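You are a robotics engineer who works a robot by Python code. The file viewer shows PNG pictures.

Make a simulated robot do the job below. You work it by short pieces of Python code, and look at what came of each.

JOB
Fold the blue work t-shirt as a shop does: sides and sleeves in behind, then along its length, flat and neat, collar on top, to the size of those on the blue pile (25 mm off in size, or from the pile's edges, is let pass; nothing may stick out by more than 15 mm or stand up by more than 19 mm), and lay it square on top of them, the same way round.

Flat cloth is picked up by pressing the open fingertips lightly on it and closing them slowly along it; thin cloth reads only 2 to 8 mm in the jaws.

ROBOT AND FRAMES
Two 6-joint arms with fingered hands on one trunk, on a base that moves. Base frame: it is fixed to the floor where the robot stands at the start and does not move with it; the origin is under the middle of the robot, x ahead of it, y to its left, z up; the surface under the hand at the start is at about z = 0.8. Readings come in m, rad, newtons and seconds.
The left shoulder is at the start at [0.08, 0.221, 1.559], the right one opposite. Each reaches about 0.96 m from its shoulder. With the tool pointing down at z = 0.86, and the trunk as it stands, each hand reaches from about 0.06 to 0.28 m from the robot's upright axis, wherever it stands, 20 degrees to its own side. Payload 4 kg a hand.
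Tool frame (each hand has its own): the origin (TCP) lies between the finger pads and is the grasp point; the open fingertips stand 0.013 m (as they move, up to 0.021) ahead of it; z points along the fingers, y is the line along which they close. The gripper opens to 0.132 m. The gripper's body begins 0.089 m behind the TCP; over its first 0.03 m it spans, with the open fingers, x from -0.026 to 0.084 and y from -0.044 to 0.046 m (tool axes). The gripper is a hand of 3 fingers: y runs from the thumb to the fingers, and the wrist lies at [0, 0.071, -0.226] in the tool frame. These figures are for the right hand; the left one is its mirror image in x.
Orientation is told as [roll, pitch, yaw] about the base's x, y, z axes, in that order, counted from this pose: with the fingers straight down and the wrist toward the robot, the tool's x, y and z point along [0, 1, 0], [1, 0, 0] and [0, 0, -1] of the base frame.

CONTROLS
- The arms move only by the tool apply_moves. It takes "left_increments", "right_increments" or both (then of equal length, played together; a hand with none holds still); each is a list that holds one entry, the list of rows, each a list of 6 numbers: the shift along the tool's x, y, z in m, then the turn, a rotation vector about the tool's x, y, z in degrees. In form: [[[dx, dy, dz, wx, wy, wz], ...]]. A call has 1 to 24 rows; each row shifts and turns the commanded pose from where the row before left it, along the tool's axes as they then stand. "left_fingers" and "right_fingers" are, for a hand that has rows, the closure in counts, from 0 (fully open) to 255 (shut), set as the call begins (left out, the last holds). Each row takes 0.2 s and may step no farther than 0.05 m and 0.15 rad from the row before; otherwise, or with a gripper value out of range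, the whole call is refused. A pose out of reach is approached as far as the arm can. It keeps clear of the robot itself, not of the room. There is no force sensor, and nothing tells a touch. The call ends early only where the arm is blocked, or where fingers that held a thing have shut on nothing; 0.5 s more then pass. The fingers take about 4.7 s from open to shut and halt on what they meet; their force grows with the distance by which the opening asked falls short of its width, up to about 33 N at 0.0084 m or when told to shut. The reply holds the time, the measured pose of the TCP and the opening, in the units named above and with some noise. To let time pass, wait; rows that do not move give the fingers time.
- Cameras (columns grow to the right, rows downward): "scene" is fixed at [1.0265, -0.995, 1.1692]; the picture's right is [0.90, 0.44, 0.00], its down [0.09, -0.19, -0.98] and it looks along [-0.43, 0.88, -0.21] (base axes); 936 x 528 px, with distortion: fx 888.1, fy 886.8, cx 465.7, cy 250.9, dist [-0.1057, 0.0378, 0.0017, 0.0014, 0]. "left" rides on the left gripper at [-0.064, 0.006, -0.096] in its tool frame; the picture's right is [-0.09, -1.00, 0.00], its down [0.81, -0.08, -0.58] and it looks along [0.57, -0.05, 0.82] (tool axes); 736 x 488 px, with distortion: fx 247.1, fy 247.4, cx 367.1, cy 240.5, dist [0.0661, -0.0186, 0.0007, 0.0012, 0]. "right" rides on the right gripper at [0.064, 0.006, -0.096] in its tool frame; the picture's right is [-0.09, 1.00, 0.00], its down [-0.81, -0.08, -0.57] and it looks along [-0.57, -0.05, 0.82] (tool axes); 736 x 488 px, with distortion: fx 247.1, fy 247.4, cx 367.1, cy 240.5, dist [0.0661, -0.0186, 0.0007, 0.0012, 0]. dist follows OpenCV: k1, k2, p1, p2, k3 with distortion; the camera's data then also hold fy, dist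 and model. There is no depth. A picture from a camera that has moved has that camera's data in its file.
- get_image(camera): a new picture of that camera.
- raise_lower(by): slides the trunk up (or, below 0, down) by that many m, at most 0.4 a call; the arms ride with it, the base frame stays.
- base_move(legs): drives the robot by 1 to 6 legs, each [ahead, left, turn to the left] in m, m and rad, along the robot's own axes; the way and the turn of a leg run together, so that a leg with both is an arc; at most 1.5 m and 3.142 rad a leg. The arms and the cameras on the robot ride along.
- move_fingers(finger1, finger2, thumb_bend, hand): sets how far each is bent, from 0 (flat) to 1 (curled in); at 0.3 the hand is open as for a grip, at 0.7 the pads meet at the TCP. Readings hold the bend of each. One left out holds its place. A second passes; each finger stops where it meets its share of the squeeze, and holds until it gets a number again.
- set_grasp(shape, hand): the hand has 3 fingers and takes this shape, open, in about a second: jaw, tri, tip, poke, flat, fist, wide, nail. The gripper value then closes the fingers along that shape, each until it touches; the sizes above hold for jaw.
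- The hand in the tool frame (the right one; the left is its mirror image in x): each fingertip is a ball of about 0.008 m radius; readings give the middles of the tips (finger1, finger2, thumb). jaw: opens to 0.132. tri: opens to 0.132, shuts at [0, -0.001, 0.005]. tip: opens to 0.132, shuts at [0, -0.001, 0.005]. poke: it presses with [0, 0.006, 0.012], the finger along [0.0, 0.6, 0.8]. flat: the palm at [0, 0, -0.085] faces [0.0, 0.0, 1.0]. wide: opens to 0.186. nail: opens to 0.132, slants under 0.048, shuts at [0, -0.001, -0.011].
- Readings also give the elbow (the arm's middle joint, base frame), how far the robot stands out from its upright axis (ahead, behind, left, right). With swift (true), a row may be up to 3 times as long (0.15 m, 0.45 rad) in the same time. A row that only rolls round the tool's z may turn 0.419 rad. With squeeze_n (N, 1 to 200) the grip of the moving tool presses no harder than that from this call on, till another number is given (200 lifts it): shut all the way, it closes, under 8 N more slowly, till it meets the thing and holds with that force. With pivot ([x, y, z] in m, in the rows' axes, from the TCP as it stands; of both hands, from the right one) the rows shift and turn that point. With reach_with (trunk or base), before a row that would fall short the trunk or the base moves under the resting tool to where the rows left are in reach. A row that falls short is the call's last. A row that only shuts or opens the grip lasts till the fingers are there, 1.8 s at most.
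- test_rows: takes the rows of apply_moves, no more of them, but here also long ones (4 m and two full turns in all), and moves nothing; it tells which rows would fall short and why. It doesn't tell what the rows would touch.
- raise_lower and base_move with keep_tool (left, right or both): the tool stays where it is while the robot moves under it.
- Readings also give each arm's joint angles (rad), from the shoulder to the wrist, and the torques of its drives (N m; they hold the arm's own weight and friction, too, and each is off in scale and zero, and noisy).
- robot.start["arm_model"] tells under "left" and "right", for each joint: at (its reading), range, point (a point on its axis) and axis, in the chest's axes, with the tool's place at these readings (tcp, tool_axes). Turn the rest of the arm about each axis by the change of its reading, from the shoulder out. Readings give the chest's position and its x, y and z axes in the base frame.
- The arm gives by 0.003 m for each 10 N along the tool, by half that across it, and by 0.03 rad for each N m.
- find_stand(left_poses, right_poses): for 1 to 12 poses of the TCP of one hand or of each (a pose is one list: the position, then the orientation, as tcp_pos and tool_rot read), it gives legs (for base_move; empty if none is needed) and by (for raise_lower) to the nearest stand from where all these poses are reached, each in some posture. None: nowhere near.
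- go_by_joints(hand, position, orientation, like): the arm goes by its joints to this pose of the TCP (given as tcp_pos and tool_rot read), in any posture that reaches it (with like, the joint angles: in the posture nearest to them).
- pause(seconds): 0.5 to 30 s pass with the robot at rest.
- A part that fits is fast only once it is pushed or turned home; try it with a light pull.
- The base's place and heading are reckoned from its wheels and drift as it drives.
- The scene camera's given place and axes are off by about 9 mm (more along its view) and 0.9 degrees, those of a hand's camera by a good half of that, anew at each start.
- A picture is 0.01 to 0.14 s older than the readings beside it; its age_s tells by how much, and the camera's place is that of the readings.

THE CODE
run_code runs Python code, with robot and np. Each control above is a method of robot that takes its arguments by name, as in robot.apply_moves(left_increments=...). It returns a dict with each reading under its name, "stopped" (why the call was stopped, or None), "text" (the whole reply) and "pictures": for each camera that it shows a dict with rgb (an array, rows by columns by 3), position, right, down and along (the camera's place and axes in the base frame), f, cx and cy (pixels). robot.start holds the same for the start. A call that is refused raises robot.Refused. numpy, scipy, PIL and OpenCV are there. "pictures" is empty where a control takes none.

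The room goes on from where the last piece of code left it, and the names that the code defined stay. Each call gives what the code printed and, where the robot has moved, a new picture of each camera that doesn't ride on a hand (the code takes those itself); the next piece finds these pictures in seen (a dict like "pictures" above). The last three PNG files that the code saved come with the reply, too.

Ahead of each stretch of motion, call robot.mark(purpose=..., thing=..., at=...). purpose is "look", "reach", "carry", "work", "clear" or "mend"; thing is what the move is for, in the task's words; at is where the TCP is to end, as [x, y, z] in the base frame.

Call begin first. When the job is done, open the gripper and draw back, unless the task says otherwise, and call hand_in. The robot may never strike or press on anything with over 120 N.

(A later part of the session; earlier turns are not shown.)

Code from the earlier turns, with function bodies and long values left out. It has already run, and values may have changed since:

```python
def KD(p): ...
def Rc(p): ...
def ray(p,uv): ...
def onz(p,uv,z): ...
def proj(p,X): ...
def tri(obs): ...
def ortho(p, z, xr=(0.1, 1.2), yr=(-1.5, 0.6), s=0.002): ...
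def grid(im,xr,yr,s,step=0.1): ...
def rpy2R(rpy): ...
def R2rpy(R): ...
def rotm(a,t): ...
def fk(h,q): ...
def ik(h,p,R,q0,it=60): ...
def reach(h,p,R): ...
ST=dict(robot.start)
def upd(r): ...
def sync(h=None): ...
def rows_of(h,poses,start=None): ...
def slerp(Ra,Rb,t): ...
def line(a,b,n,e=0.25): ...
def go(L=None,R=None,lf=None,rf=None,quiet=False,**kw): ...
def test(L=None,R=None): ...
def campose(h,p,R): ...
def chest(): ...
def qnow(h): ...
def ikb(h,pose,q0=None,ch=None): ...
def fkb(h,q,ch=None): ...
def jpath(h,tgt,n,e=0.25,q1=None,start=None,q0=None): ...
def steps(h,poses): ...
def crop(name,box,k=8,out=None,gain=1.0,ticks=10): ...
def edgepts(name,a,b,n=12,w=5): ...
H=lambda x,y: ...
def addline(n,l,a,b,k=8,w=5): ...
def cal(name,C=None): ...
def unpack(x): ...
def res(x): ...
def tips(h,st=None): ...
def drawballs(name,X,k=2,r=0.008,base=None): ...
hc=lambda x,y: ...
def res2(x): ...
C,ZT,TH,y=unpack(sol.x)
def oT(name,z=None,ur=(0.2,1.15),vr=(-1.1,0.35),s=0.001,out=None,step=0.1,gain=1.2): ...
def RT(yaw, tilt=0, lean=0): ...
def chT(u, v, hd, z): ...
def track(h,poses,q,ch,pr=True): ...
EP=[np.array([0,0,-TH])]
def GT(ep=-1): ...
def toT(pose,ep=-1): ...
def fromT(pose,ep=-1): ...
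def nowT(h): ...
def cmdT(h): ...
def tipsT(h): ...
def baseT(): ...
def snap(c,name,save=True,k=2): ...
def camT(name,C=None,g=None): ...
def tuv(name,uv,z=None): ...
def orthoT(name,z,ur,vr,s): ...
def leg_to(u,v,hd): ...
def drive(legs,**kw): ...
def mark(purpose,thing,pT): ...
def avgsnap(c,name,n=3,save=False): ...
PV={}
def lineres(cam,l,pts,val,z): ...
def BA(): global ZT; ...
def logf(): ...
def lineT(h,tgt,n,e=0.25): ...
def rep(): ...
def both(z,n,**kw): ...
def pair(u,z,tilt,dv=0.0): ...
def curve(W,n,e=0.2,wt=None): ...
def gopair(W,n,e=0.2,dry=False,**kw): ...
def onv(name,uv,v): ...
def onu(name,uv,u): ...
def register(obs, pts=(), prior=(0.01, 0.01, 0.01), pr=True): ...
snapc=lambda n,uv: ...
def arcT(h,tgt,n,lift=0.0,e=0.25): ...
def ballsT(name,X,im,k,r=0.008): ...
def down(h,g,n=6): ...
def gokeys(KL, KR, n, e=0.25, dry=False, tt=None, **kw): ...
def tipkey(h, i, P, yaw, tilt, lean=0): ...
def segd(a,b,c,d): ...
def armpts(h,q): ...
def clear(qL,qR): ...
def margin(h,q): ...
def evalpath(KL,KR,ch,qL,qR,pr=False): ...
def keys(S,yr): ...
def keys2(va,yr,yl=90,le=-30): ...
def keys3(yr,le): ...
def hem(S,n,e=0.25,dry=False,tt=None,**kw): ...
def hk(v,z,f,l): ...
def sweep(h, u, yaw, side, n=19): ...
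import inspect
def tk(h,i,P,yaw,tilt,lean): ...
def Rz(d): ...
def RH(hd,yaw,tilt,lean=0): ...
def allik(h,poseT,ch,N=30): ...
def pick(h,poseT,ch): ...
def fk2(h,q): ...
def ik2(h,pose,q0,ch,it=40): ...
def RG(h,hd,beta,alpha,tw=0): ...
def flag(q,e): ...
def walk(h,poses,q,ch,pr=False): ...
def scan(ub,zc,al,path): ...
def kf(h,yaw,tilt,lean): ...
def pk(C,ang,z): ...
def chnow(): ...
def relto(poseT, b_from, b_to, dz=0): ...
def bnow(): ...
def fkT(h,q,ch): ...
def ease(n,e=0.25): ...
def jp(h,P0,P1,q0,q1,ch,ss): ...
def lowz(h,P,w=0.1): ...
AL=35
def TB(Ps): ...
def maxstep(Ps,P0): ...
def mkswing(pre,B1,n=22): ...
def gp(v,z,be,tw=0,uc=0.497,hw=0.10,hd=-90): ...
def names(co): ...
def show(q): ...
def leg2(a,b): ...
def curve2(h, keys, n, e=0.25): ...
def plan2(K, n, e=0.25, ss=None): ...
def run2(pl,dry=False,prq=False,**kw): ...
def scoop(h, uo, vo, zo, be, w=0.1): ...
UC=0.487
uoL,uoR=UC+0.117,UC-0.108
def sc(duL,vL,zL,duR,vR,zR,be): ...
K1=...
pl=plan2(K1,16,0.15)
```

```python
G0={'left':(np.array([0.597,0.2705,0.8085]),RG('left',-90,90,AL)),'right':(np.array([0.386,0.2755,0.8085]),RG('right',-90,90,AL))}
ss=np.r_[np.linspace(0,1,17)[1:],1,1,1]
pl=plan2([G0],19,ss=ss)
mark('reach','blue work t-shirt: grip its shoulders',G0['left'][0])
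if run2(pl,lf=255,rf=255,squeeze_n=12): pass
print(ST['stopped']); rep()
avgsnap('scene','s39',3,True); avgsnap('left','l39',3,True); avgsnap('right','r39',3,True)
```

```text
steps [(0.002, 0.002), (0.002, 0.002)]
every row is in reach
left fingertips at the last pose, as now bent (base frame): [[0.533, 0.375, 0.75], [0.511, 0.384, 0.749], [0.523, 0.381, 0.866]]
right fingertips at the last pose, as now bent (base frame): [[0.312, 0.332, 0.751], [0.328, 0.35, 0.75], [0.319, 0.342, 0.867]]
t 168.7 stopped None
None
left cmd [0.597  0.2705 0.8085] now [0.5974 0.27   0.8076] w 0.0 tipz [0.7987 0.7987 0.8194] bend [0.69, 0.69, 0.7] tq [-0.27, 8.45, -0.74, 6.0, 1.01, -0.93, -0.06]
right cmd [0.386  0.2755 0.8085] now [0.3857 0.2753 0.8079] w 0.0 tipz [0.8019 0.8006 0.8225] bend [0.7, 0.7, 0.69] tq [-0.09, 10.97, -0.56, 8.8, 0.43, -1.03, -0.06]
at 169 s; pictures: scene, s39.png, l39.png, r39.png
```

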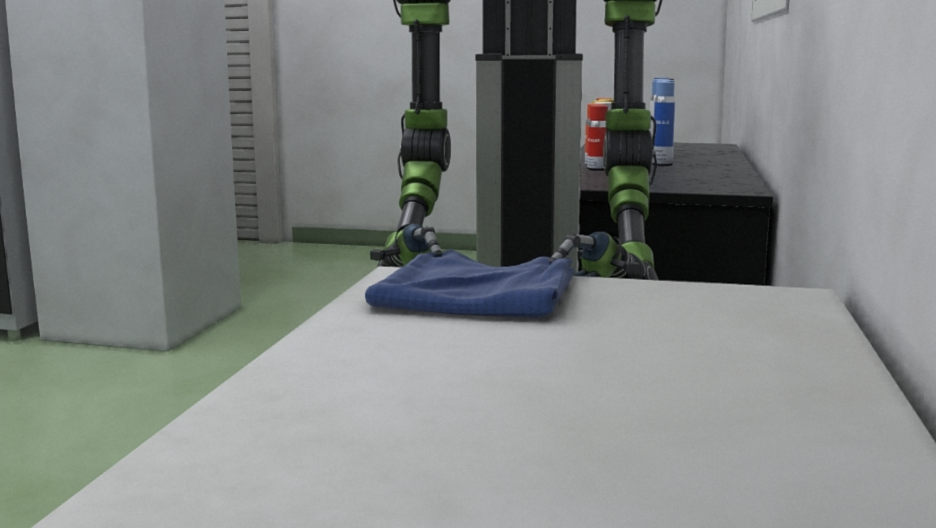

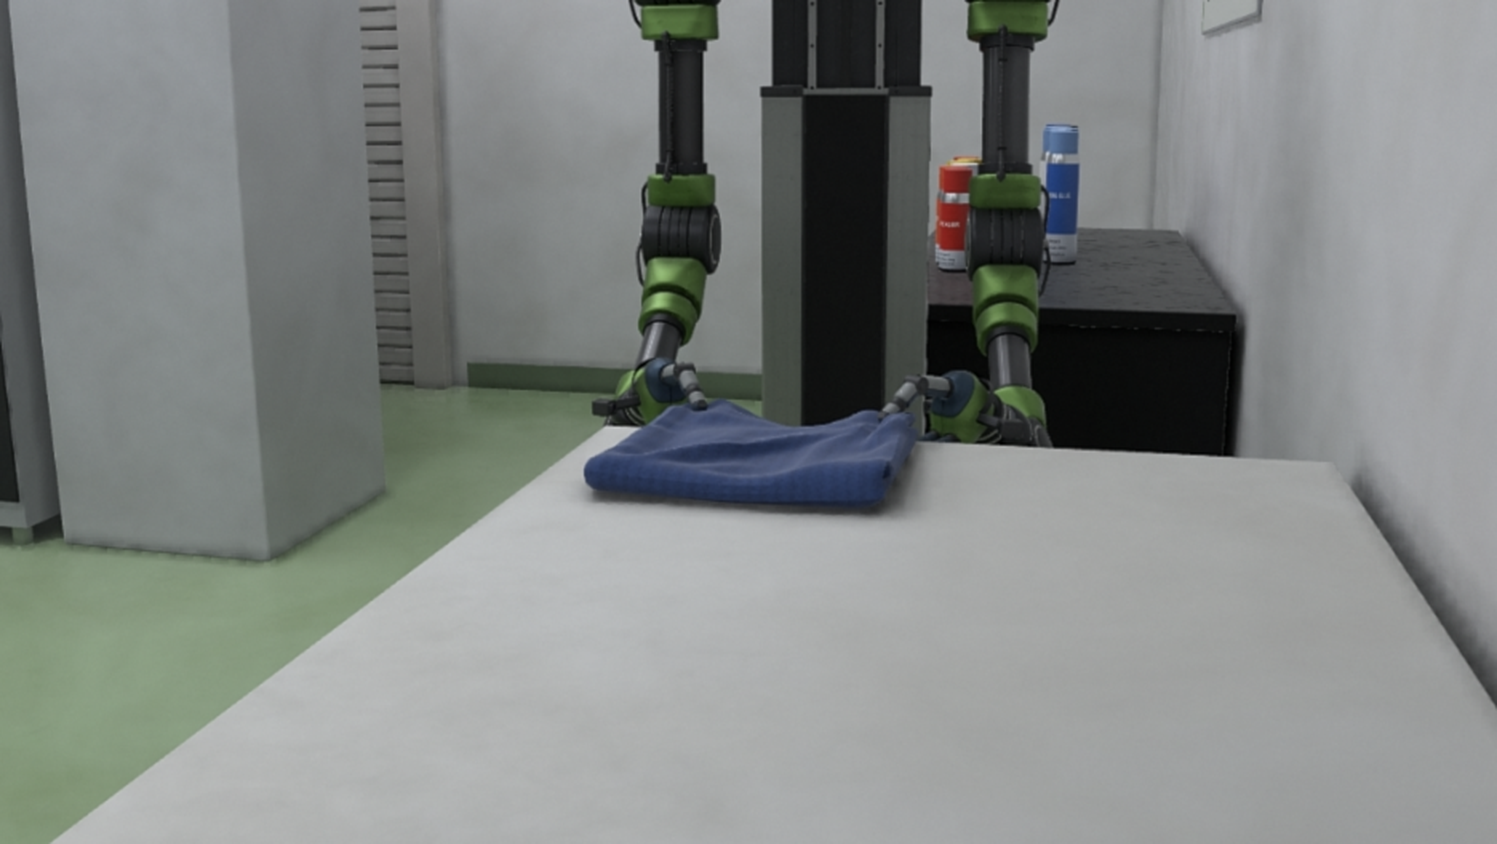

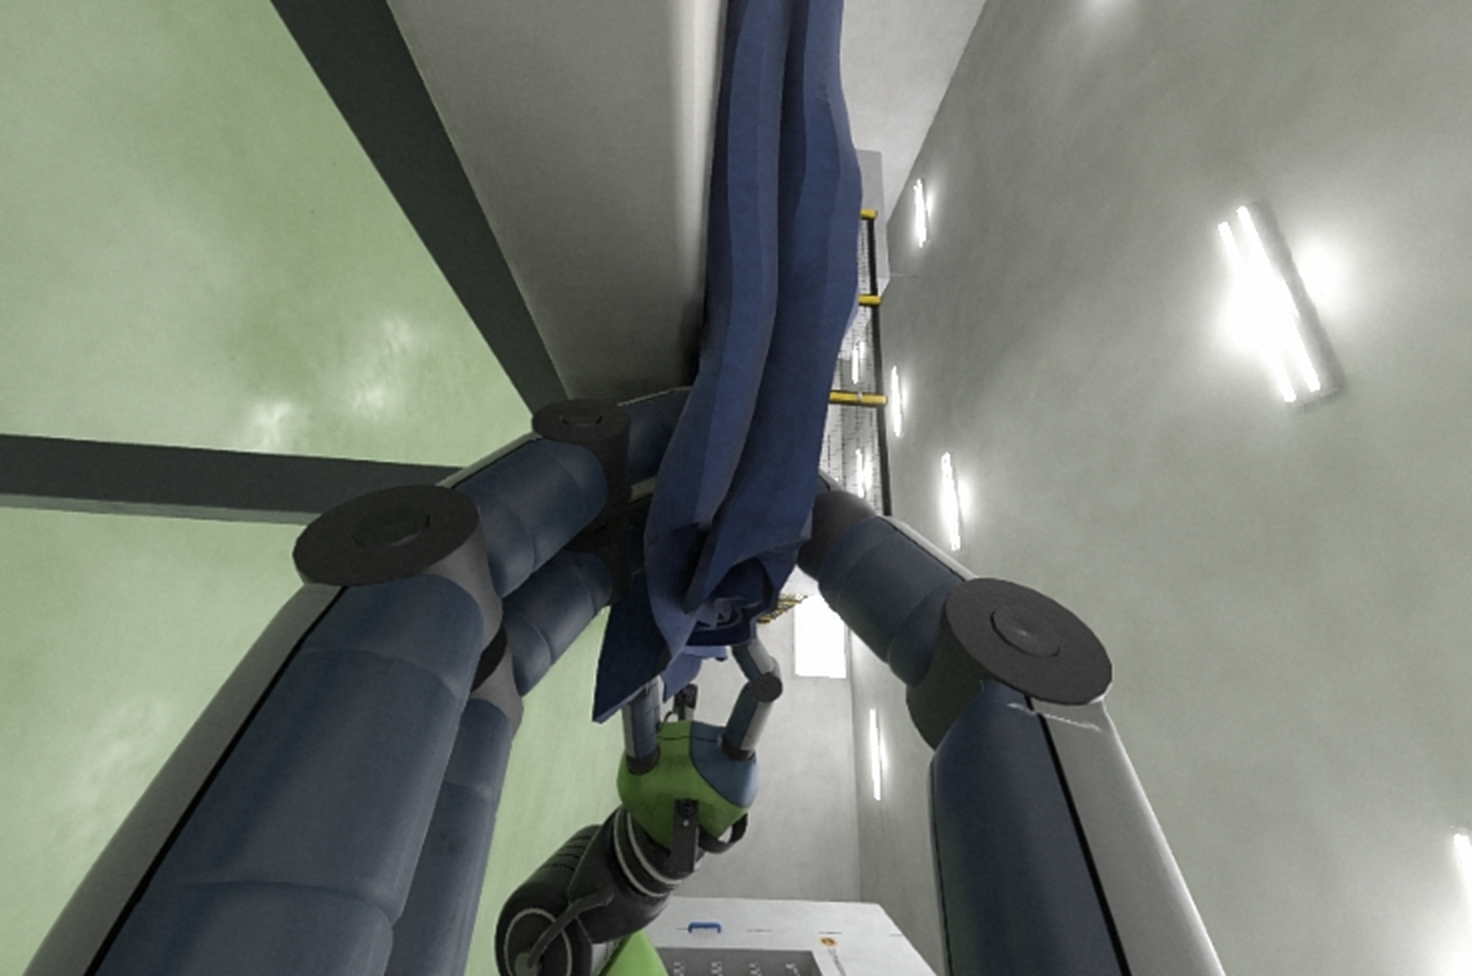

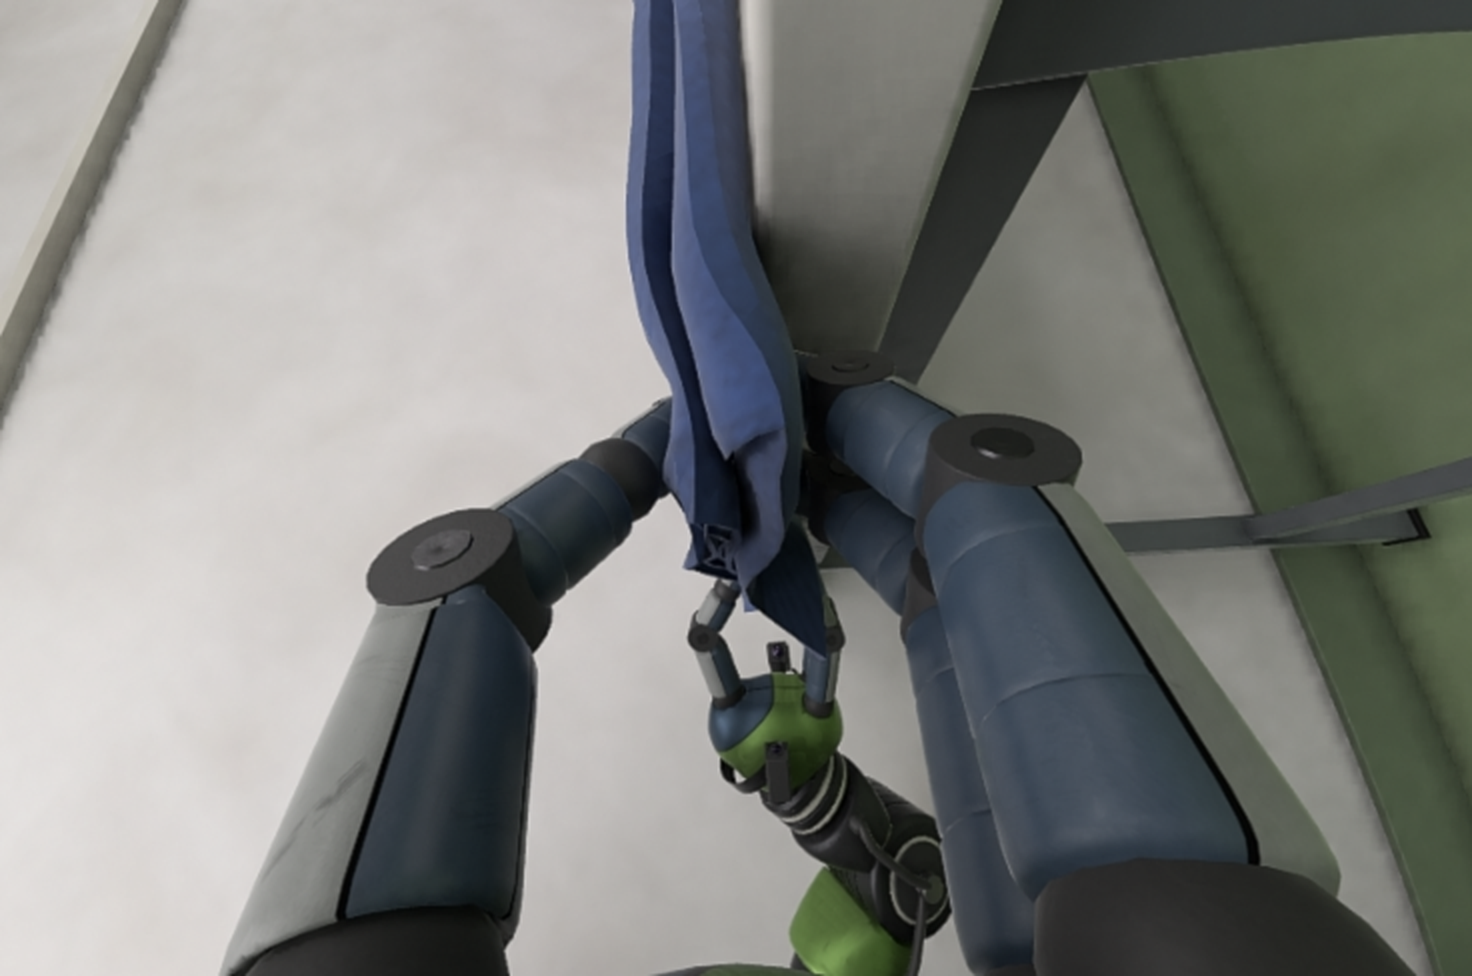

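```python
def hp(c,z,hd,be,tw,beL=None):
    # both grips for a packet whose collar middle is over c, facing along heading hd
    e=Rz(hd)@np.array([0,1,0]); p=np.array([c[0],c[1],z]); 
    return {'left':(p+0.110*e,RG('left',hd,be if beL is None else beL,AL,tw)),'right':(p-0.101*e,RG('right',hd,be,AL,tw))}
def addR(k,d):
    k['right']=(k['right'][0]+np.array(d),k['right'][1]); return k
b=bnow(); cc=np.array(b[:2])+0.61*np.array([np.cos(np.radians(b[2])),np.sin(np.radians(b[2]))]); print(cc)
K=[addR(hp((0.487,0.264),0.85,-90,86,0),(0,0.005,0.001)),addR(hp((0.492,0.238),0.93,-90,77,3),(0,0.004,0.003)),addR(hp((0.503,0.212),1.02,-88.5,66,8),(0,0.002,0.004)),
   addR(hp((0.515,0.207),1.085,-86.5,58,13),(0,0,0.005)),addR(hp(cc,1.138,b[2],55,15),(0,0,0.005))]
pl=plan2(K,22,0.2)
mark('carry','blue work t-shirt: lift it by the shoulders',pl['left'][-1][0])
if run2(pl,prq=True): pass
print(ST['stopped']); rep(); print(qnow('left'),qnow('right'))
avgsnap('scene','s40',3,True); avgsnap('left','l40',3,True); avgsnap('right','r40',3,True)
```

```text
[0.5245 0.2202]
steps [(0.019, 0.042), (0.019, 0.047)]
[0.597 0.27  0.813]  0.01  0.01  1.01  2.60 -1.41  0.61   | [0.386 0.275 0.813]  0.08 -0.13  1.15  2.69 -1.35  0.51  
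[0.597 0.269 0.822]  0.01 -0.02  1.07  2.59 -1.36  0.64   | [0.386 0.274 0.822]  0.08 -0.15  1.21  2.68 -1.30  0.54  
[0.597 0.267 0.835]  0.01 -0.05  1.17  2.58 -1.29  0.68   | [0.386 0.272 0.835]  0.08 -0.18  1.30  2.67 -1.23  0.58  
[0.597 0.264 0.851]  0.01 -0.08  1.27  2.56 -1.20  0.74   | [0.386 0.269 0.852]  0.08 -0.21  1.40  2.65 -1.14  0.63  
[0.597 0.259 0.869]  0.02 -0.10  1.38  2.51 -1.10  0.81   | [0.386 0.264 0.871]  0.08 -0.23  1.51  2.61 -1.04  0.69  
[0.598 0.253 0.887]  0.02 -0.11  1.47  2.46 -1.02  0.89   | [0.387 0.258 0.889]  0.08 -0.25  1.60  2.56 -0.94  0.76  
[0.6   0.247 0.904]  0.03 -0.12  1.55  2.39 -0.94  0.98   | [0.389 0.252 0.907]  0.08 -0.25  1.68  2.50 -0.85  0.84  
[0.601 0.241 0.921]  0.03 -0.12  1.63  2.31 -0.86  1.09   | [0.39  0.245 0.924]  0.08 -0.25  1.76  2.42 -0.76  0.94  
[0.603 0.235 0.939]  0.03 -0.11  1.70  2.21 -0.80  1.21   | [0.392 0.239 0.942]  0.08 -0.24  1.83  2.32 -0.68  1.06  
[0.605 0.23  0.956]  0.04 -0.10  1.77  2.09 -0.74  1.34   | [0.394 0.232 0.959]  0.08 -0.23  1.89  2.17 -0.62  1.23  
[0.607 0.224 0.973]  0.04 -0.08  1.83  1.96 -0.70  1.50   | [0.396 0.226 0.977]  0.08 -0.20  1.95  2.00 -0.57  1.42  
[0.609 0.219 0.99 ]  0.05 -0.06  1.88  1.80 -0.67  1.67   | [0.398 0.22  0.994]  0.08 -0.17  2.00  1.80 -0.55  1.64  
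[0.611 0.216 1.008]  0.05 -0.04  1.94  1.64 -0.66  1.85   | [0.4   0.214 1.011]  0.08 -0.14  2.05  1.59 -0.55  1.86  
[0.614 0.215 1.025]  0.06 -0.01  1.99  1.48 -0.68  2.03   | [0.403 0.21  1.029]  0.08 -0.10  2.09  1.40 -0.57  2.08  
[0.617 0.214 1.042]  0.06  0.02  2.04  1.33 -0.71  2.20   | [0.406 0.206 1.046]  0.08 -0.05  2.13  1.23 -0.63  2.28  
[0.62  0.214 1.059]  0.07  0.05  2.08  1.20 -0.77  2.36   | [0.409 0.203 1.064]  0.07 -0.00  2.16  1.09 -0.70  2.43  
[0.623 0.214 1.076]  0.07  0.10  2.12  1.09 -0.83  2.49   | [0.413 0.201 1.081]  0.07  0.06  2.18  0.99 -0.79  2.57  
[0.626 0.215 1.095]  0.08  0.14  2.15  1.01 -0.89  2.60   | [0.416 0.201 1.1  ]  0.07  0.11  2.21  0.92 -0.87  2.66  
[0.629 0.219 1.112]  0.08  0.16  2.19  0.95 -0.95  2.68   | [0.419 0.204 1.117]  0.07  0.15  2.23  0.89 -0.93  2.73  
[0.632 0.225 1.125]  0.09  0.18  2.23  0.91 -0.99  2.74   | [0.422 0.206 1.13 ]  0.06  0.18  2.25  0.86 -0.98  2.78  
[0.633 0.229 1.133]  0.09  0.20  2.25  0.89 -1.02  2.78   | [0.423 0.209 1.138]  0.06  0.20  2.26  0.85 -1.02  2.81  
[0.634 0.231 1.138]  0.09  0.21  2.26  0.88 -1.04  2.80   | [0.424 0.21  1.143]  0.06  0.22  2.27  0.84 -1.03  2.83  
every row is in reach
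left fingertips at the last pose, as now bent (base frame): [[0.578, 0.352, 1.125], [0.556, 0.36, 1.128], [0.566, 0.344, 1.142]]
right fingertips at the last pose, as now bent (base frame): [[0.362, 0.281, 1.132], [0.376, 0.3, 1.135], [0.377, 0.282, 1.151]]
t 173.8 stopped None
None
left cmd [0.634  0.2309 1.138 ] now [0.6347 0.2305 1.1374] w 0.0 tipz [1.123  1.1283 1.1435] bend [0.68, 0.69, 0.7] tq [0.62, 9.06, -0.46, 5.55, 0.94, 1.09, 0.15]
right cmd [0.424  0.2103 1.143 ] now [0.4243 0.2101 1.142 ] w 0.0 tipz [1.1299 1.133  1.1492] bend [0.69, 0.7, 0.69] tq [-0.12, 19.84, -0.41, 8.3, 0.41, 1.48, -0.12]
[ 0.108  0.201  2.278  0.89  -1.045  2.794] [ 0.052  0.211  2.283  0.829 -1.035  2.834]
at 175 s; pictures: scene, s40.png, l40.png, r40.png
```

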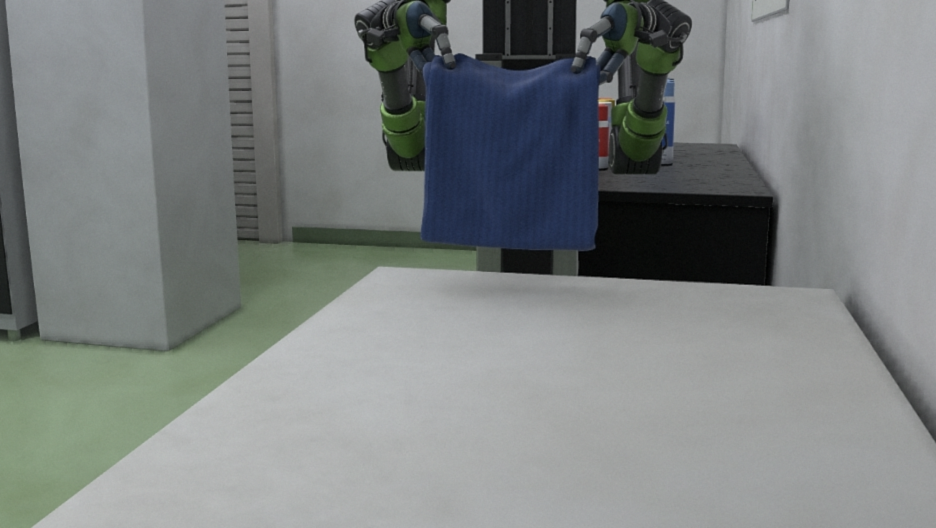

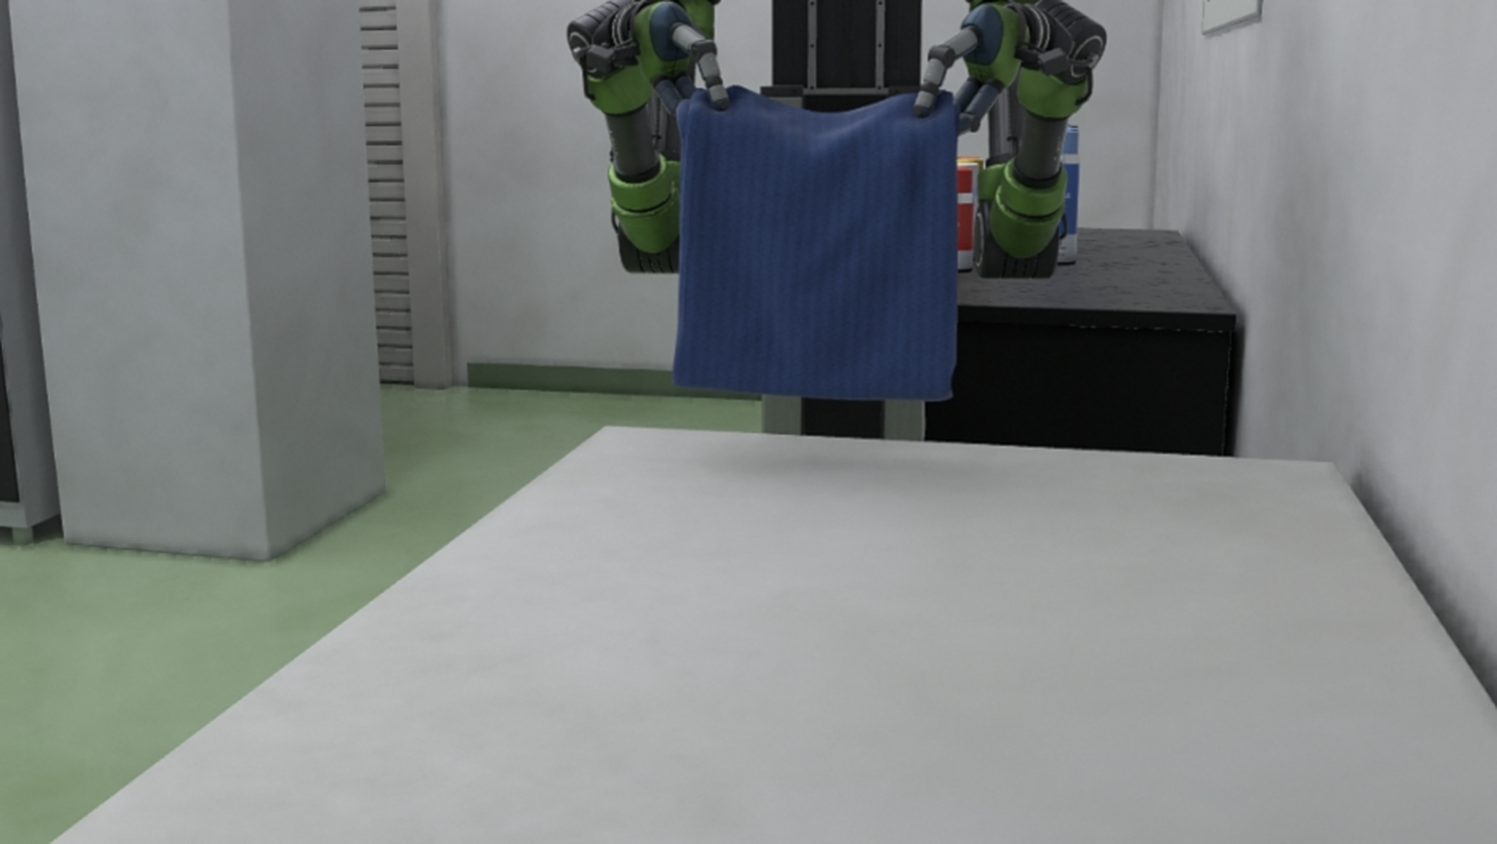

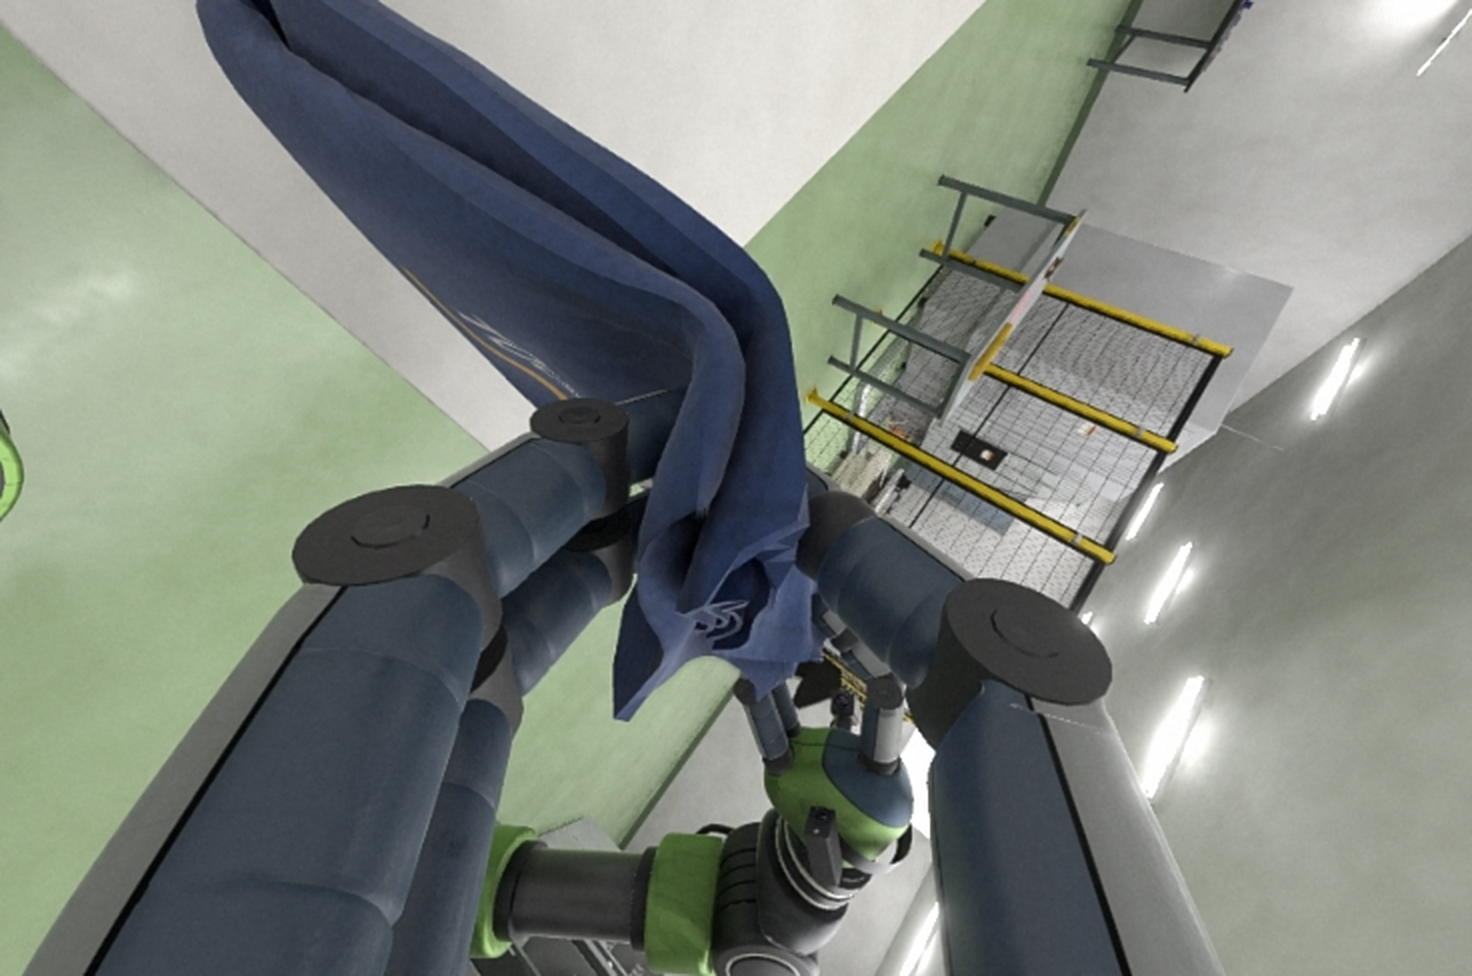

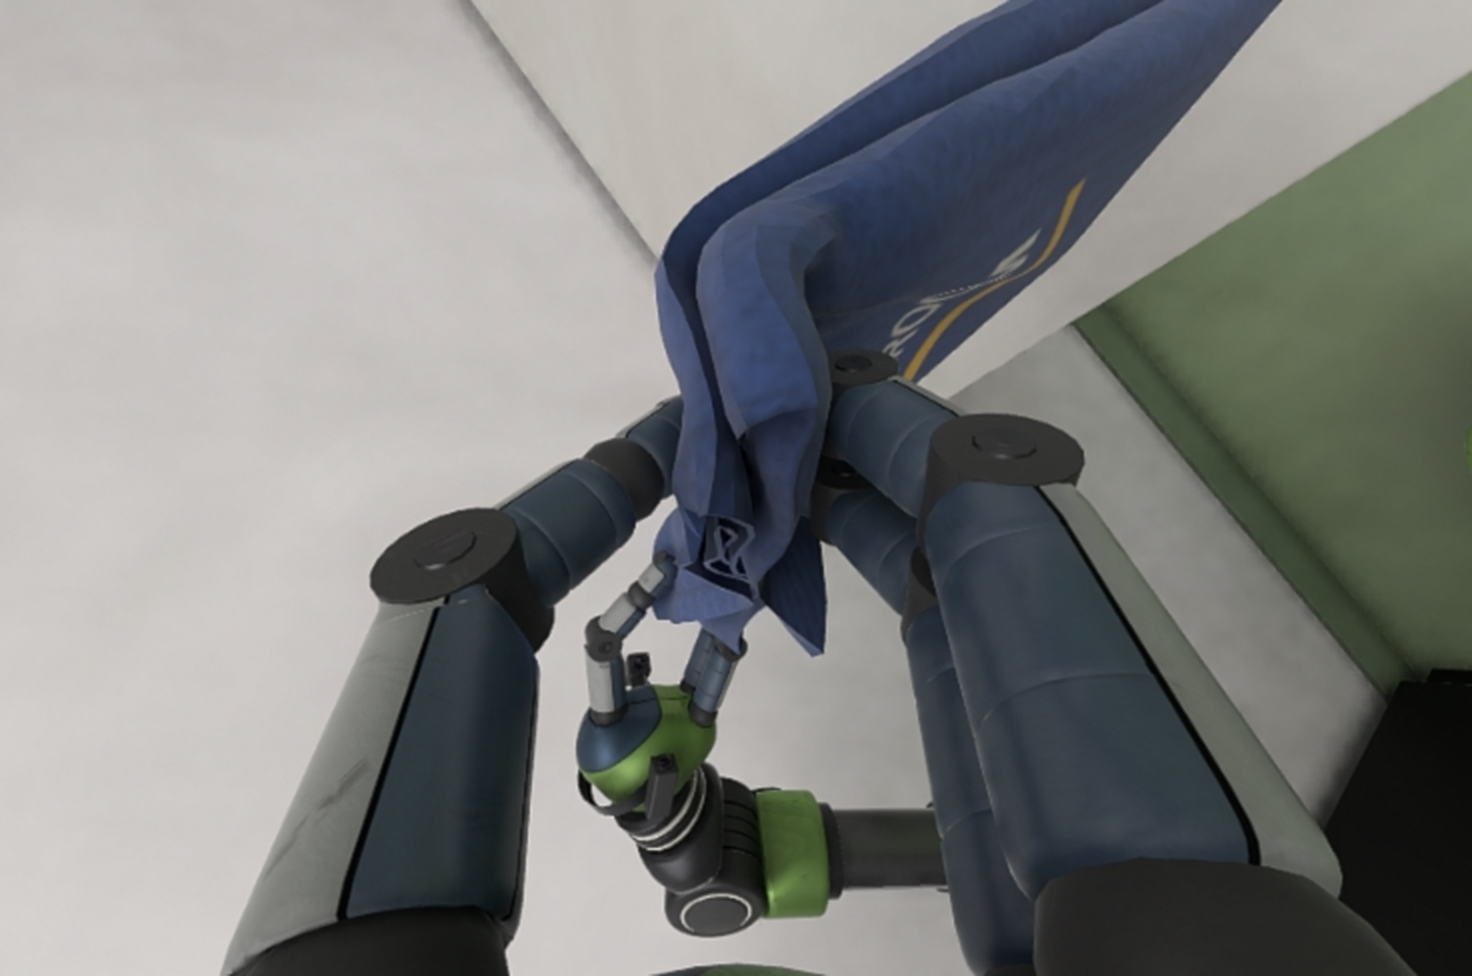

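```python
tl=np.array(tipsT('left'))[2]; tr=np.array(tipsT('right'))[2]; print('thumbs',tl,tr)
print('seen thumbs',onv('s40',(920/1.6,110/1.6),tl[1]),onv('s40',(721/1.6,102/1.6),tr[1]))
print('fold L',onv('s40',(952/1.6,399/1.6),0.20),'fold R',onv('s40',(674/1.6,384/1.6),0.175),'mid',onv('s40',(815/1.6,396/1.6),0.185))
print('sides',onv('s40',(957/1.6,250/1.6),0.205),onv('s40',(680/1.6,250/1.6),0.18))
print('fold L tri',tri([(camT('l40'),H(203,25)),(camT('s40'),(952/1.6,395/1.6))]))
print('table left edge',tuv('l40',[H(3,25),H(480,445)],ZT),tuv('r40',[H(1470,74),H(960,385)],ZT))
print('front',tuv('l40',[H(985,3),H(750,242)],ZT),'far',tuv('r40',[H(472,3),H(655,255)],ZT))
crop('s40',(405,40,615,265),4,out='c1.png',gain=1.8)
def legpath(a,leg,n=20):
    out=[]
    for t in np.linspace(0,1,n+1):
        th=leg[2]*t
        M=np.eye(2)*t if abs(leg[2])<1e-6 else np.array([[np.sin(th),-(1-np.cos(th))],[1-np.cos(th),np.sin(th)]])/leg[2]
        d=Rz(a[2])[:2,:2]@(M@np.array(leg[:2])); out.append((a[0]+d[0],a[1]+d[1],a[2]+np.degrees(th)))
    return out
def basedist(b,p,r=0.08):
    q=Rz(-b[2])[:2,:2]@(np.array(p)-np.array(b[:2])); cx=np.clip(q[0],-0.29+r,0.25-r); cy=np.clip(q[1],-0.29+r,0.29-r)
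    return np.hypot(q[0]-cx,q[1]-cy)-r
WP=[bnow(),(-0.10,0.50,-35),(-0.12,-0.30,0),(-0.115,-1.258,0)]
for a,b_ in zip(WP[:-1],WP[1:]):
    lg=leg2(a,b_); P=legpath(a,lg); print(np.round(lg,3),'leg clearance',round(min(basedist(x,(0.32,0.225)) for x in P),3),'cabinet',round(min(basedist(x,(0.45,1.17)) for x in P),3),'max v',round(max(x[1] for x in P),2),'min u',round(min(x[0] for x in P),2))
```

```text
thumbs [0.6303 0.221  1.1435] [0.4316 0.2008 1.1492]
seen thumbs [0.6373 0.221  1.142 ] [0.4417 0.2008 1.15  ]
fold L [0.6771 0.2    0.8577] fold R [0.3962 0.175  0.8663] mid [0.5408 0.185  0.8579]
sides [0.6778 0.205  1.0067] [0.4032 0.18   1.0035]
fold L tri (array([0.6651, 0.1991, 0.8648]), [0.012288726203925515, 0.012288726203925446])
table left edge [[0.6649 0.2452 0.8029]
 [0.3511 0.2487 0.8029]] [[0.4026 0.253  0.8029]
 [0.6983 0.2449 0.8029]]
front [[ 0.2754 -0.7636  0.8029]
 [ 0.2836 -0.1592  0.8029]] far [[ 1.0321 -0.7398  0.8029]
 [ 1.0357 -0.2142  0.8029]]
[-0.003 -0.673  0.862] leg clearance 0.251 cabinet 0.032 max v 0.83 min u -0.1
[ 0.225 -0.781  0.611] leg clearance 0.187 cabinet 0.574 max v 0.5 min u -0.17
[ 0.005 -0.958  0.   ] leg clearance 0.335 cabinet 1.242 max v -0.3 min u -0.12
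at 175 s; pictures: c1.png
```

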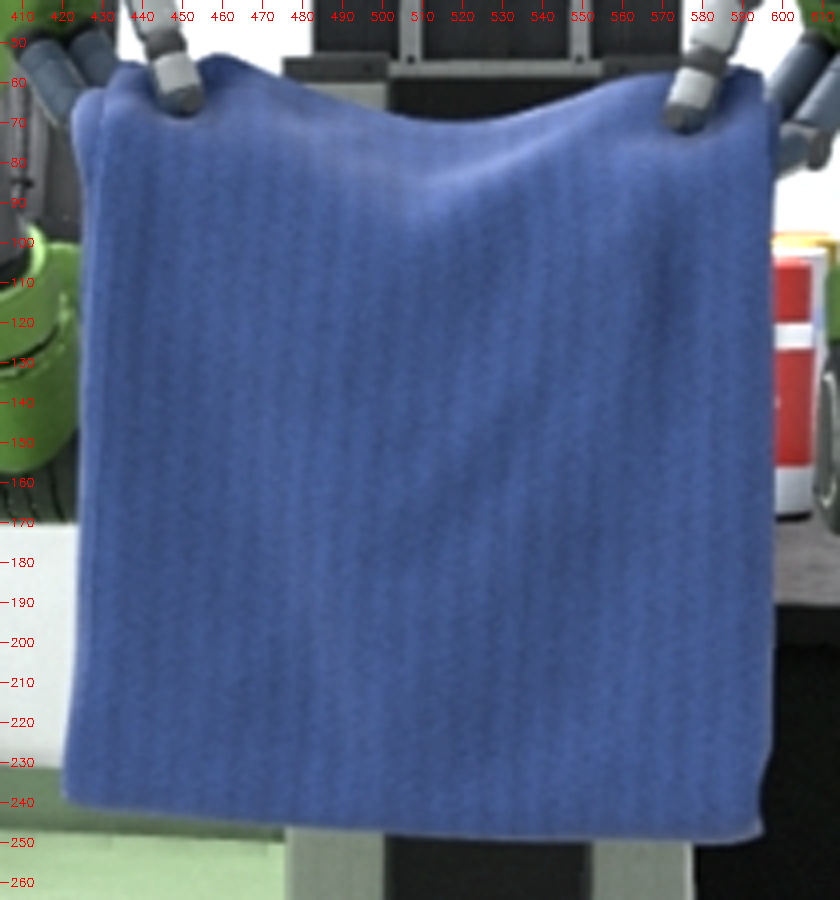

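```python
WP=[bnow(),(-0.10,0.50,-35),(-0.15,-0.30,0),(-0.15,-1.255,0)]
legs=[leg2(a,b_) for a,b_ in zip(WP[:-1],WP[1:])]
mark('carry','blue work t-shirt: to the blue pile',(0.845,-1.258,0.885))
drive(legs)
print(bnow(),ST['stopped']); rep()
avgsnap('left','l41',4,True); avgsnap('right','r41',4,True)
```

```text
t 186.9 stopped None
baseT [-0.139  -1.2524  0.0442]
(np.float64(-0.13902728236080786), np.float64(-1.25237000522943), np.float64(2.5299990890312007)) None
left cmd [ 0.4622 -1.1135  1.1377] now [ 0.4622 -1.1135  1.1377] w 0.0 tipz [1.1233 1.1286 1.1438] bend [0.68, 0.69, 0.7] tq [1.04, 9.48, -1.11, 5.88, 0.9, 1.26, 0.1]
right cmd [ 0.4712 -1.3242  1.1417] now [ 0.4712 -1.3242  1.1417] w 0.0 tipz [1.1296 1.1328 1.1485] bend [0.69, 0.69, 0.69] tq [-0.93, 19.7, -1.27, 9.43, 0.37, 1.38, -0.13]
at 188 s; pictures: scene, l41.png, r41.png
```

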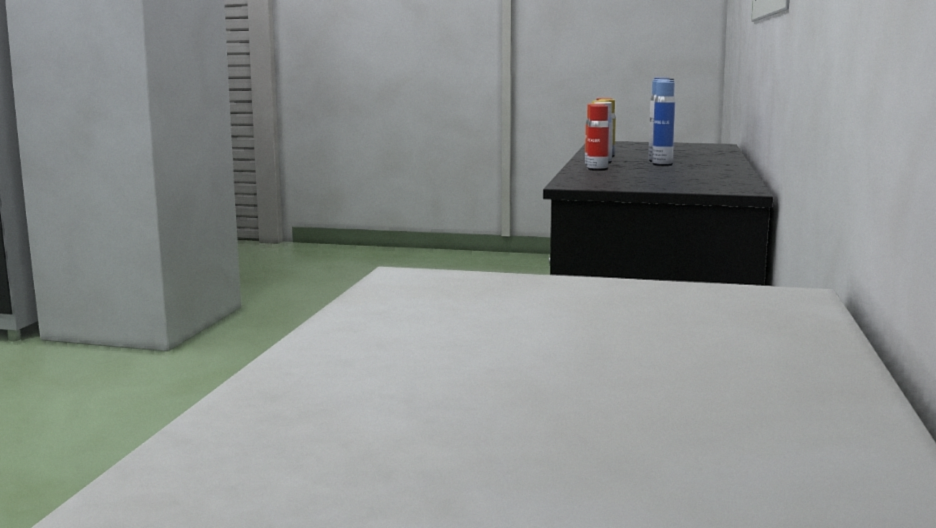

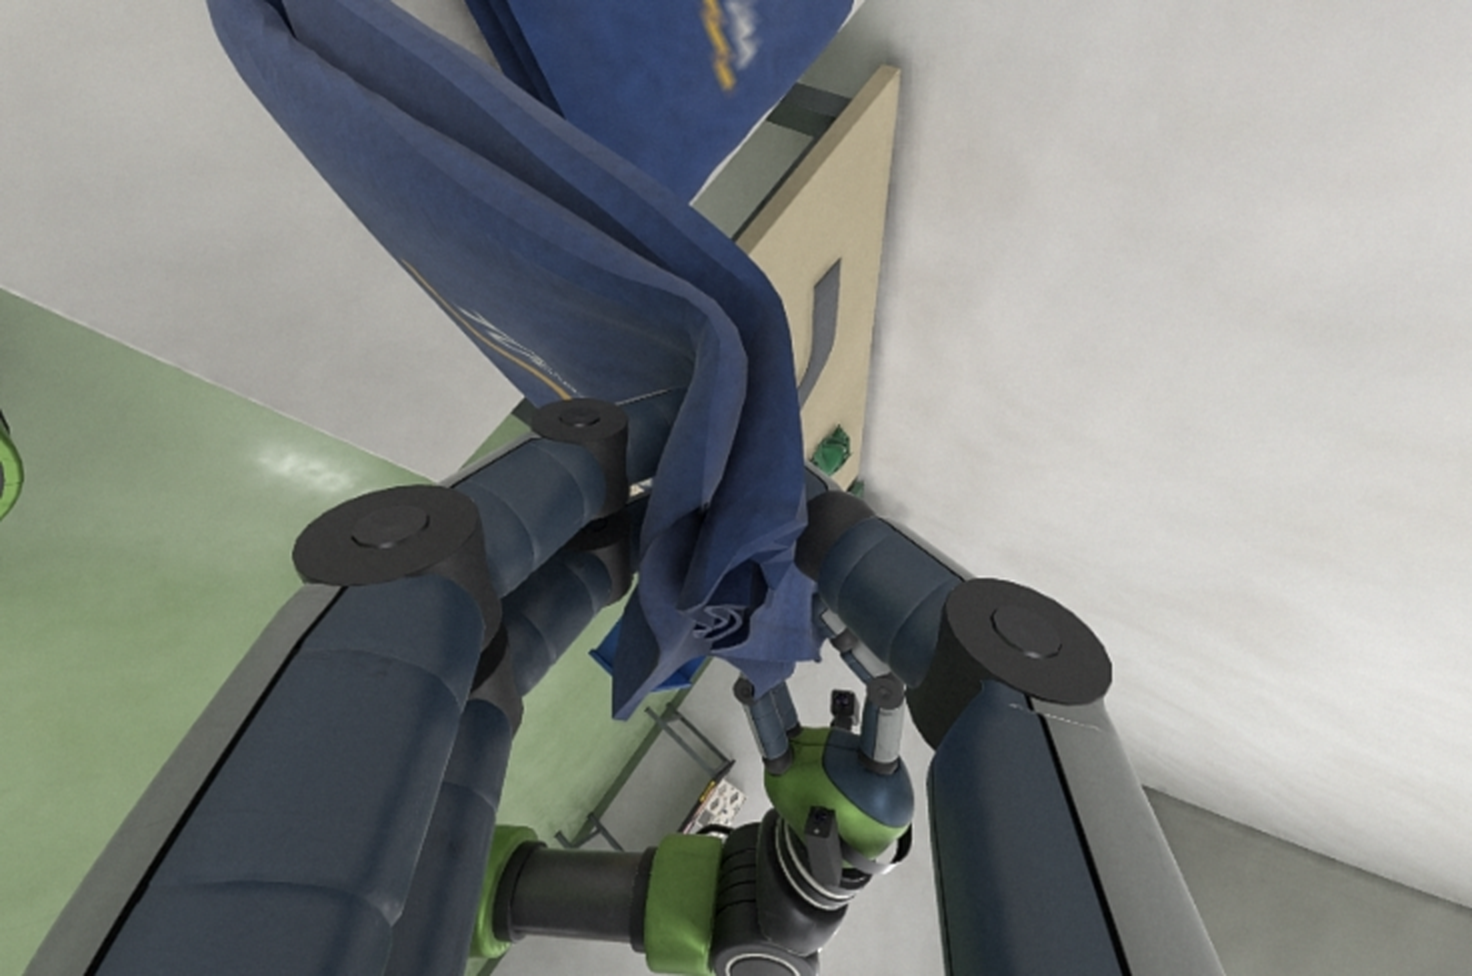

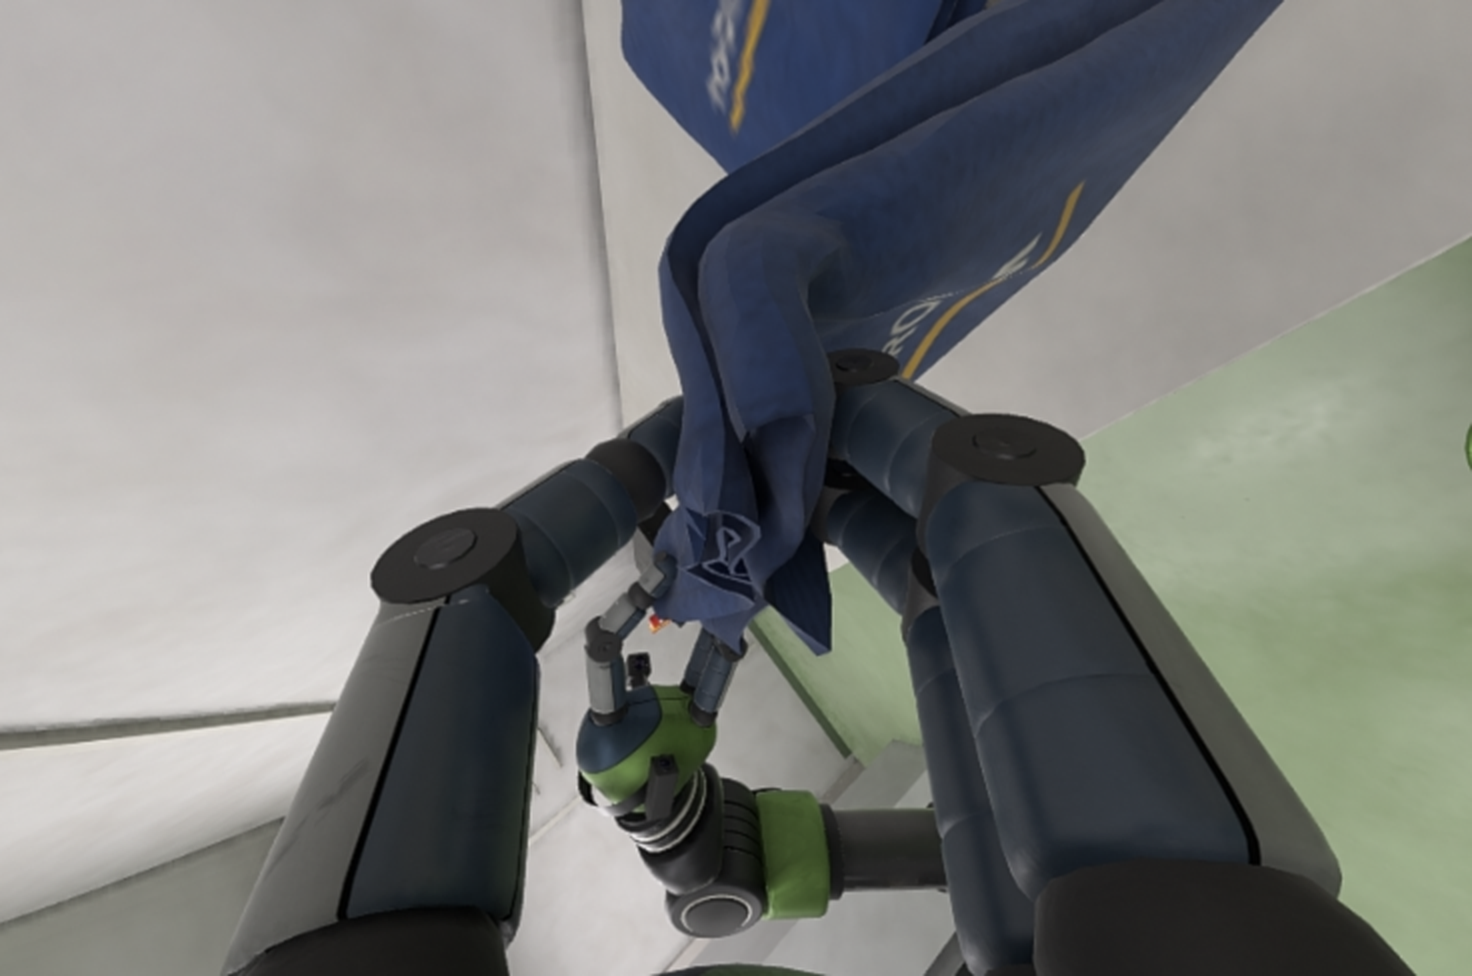

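```python
print('front L',tuv('l41',[H(3,287),H(220,385),H(430,478)],ZT),'R',tuv('r41',[H(1470,235),H(1280,333),H(1090,436)],ZT))
print('right edge',tuv('l41',[H(460,466),H(515,406),H(697,202),H(860,5)],ZT))
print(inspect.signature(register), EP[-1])
e0=EP[-1].copy()
res=register([('l41','front',H(10,290),H(420,474),15),('r41','front',H(1460,240),H(1100,431),15),('l41','right',H(462,464),H(512,409),6)],prior=(0.04,0.04,0.04))
print(res,EP[-1],bnow())
```

```text
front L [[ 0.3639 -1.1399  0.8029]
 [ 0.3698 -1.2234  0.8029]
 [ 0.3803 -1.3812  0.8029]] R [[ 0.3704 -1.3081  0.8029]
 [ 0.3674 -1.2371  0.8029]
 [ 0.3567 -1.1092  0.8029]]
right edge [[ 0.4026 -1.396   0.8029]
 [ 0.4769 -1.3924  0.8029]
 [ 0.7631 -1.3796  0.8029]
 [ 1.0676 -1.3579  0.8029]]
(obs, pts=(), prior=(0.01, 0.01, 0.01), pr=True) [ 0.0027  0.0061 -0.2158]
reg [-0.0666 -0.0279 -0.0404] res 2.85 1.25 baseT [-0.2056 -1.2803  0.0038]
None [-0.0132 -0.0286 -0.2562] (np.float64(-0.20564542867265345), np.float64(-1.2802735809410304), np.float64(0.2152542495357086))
at 188 s; pictures: none, as the robot has not moved
```

```python
print('front L',tuv('l41',[H(3,287),H(220,385),H(430,478)],ZT),'R',tuv('r41',[H(1470,235),H(1280,333),H(1090,436)],ZT))
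print('right edge',tuv('l41',[H(460,466),H(515,406),H(697,202),H(860,5)],ZT))
print('pile right side',tuv('l41',[H(691,203),H(760,120),H(830,42),H(850,18)],0.85))
print('pile left side',tuv('r41',[H(727,172),H(670,112),H(623,55)],0.85))
print('pile near top',tuv('l41',[H(510,3),H(560,112)],0.852),tuv('r41',[H(942,3),H(925,42)],0.852))
print('pile near bottom',tuv('l41',[H(467,3),H(500,70)],0.808),tuv('r41',[H(985,5)],0.808))
print('yellow ends',tuv('l41',[H(729,88)],0.853),tuv('r41',[H(735,130)],0.853))
print(PV)
print(cmdT('left')[0],cmdT('right')[0])
oT('l41',0.853,(0.3,1.05),(-1.5,-1.05),0.0007,out='o1.png',step=0.05,gain=1.5)
oT('r41',0.853,(0.3,1.05),(-1.5,-1.05),0.0007,out='o2.png',step=0.05,gain=1.5)
oT('r3',0.853,(0.3,1.05),(-1.5,-1.05),0.0007,out='o3.png',step=0.05,gain=1.5)
```

```text
front L [[ 0.3015 -1.1882  0.8029]
 [ 0.3039 -1.2718  0.8029]
 [ 0.308  -1.43    0.8029]] R [[ 0.3011 -1.3566  0.8029]
 [ 0.301  -1.2855  0.8029]
 [ 0.2955 -1.1572  0.8029]]
right edge [[ 0.3298 -1.4457  0.8029]
 [ 0.4041 -1.4451  0.8029]
 [ 0.6906 -1.4439  0.8029]
 [ 0.9957 -1.4345  0.8029]]
pile right side [[ 0.645  -1.3922  0.85  ]
 [ 0.7525 -1.3889  0.85  ]
 [ 0.8673 -1.3907  0.85  ]
 [ 0.9015 -1.3898  0.85  ]]
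pile left side [[ 0.7055 -1.1034  0.85  ]
 [ 0.8026 -1.0971  0.85  ]
 [ 0.8873 -1.0986  0.85  ]]
pile near top [[ 0.5635 -1.2089  0.852 ]
 [ 0.5621 -1.2627  0.852 ]] [[ 0.5606 -1.3145  0.852 ]
 [ 0.56   -1.2963  0.852 ]]
pile near bottom [[ 0.5623 -1.2153  0.808 ]
 [ 0.5601 -1.2479  0.808 ]] [[ 0.5576 -1.3066  0.808 ]]
yellow ends [[ 0.7159 -1.3395  0.853 ]] [[ 0.7019 -1.1486  0.853 ]]
{'ctf': array([0.7436, 0.0226, 0.8049]), 'ctn': array([0.5906, 0.0224, 0.8049]), 'O1': array([ 0.6052, -0.1725,  0.8049]), 'O2': array([ 0.6299, -0.1726,  0.8049]), 'O3': array([ 0.6956, -0.1729,  0.8049]), 'O4': array([ 0.7199, -0.1728,  0.8049]), 'shn': array([ 0.4549, -0.038 ,  0.8049]), 'uan': array([ 0.4174, -0.2633,  0.8049]), 'hf': array([ 0.914 , -0.6776,  0.8049]), 'uaf': array([ 0.9152, -0.2635,  0.8049]), 'pcn': array([ 0.9166, -1.1814,  0.8434]), 'pcf': array([ 0.9179, -1.3256,  0.845 ]), 'pbf': array([ 0.7023, -1.3461,  0.8551]), 'psn': array([ 0.8809, -1.1207,  0.8558]), 'nb': array([ 1.0536, -1.5546,  0.8208]), 'nb2': array([ 0.913 , -1.7386,  0.8248]), 'hn': array([ 0.4201, -0.6779,  0.8049])}
[ 0.4007 -1.1658  1.1377] [ 0.4012 -1.3767  1.1417]
at 188 s; pictures: o1.png, o2.png, o3.png
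```

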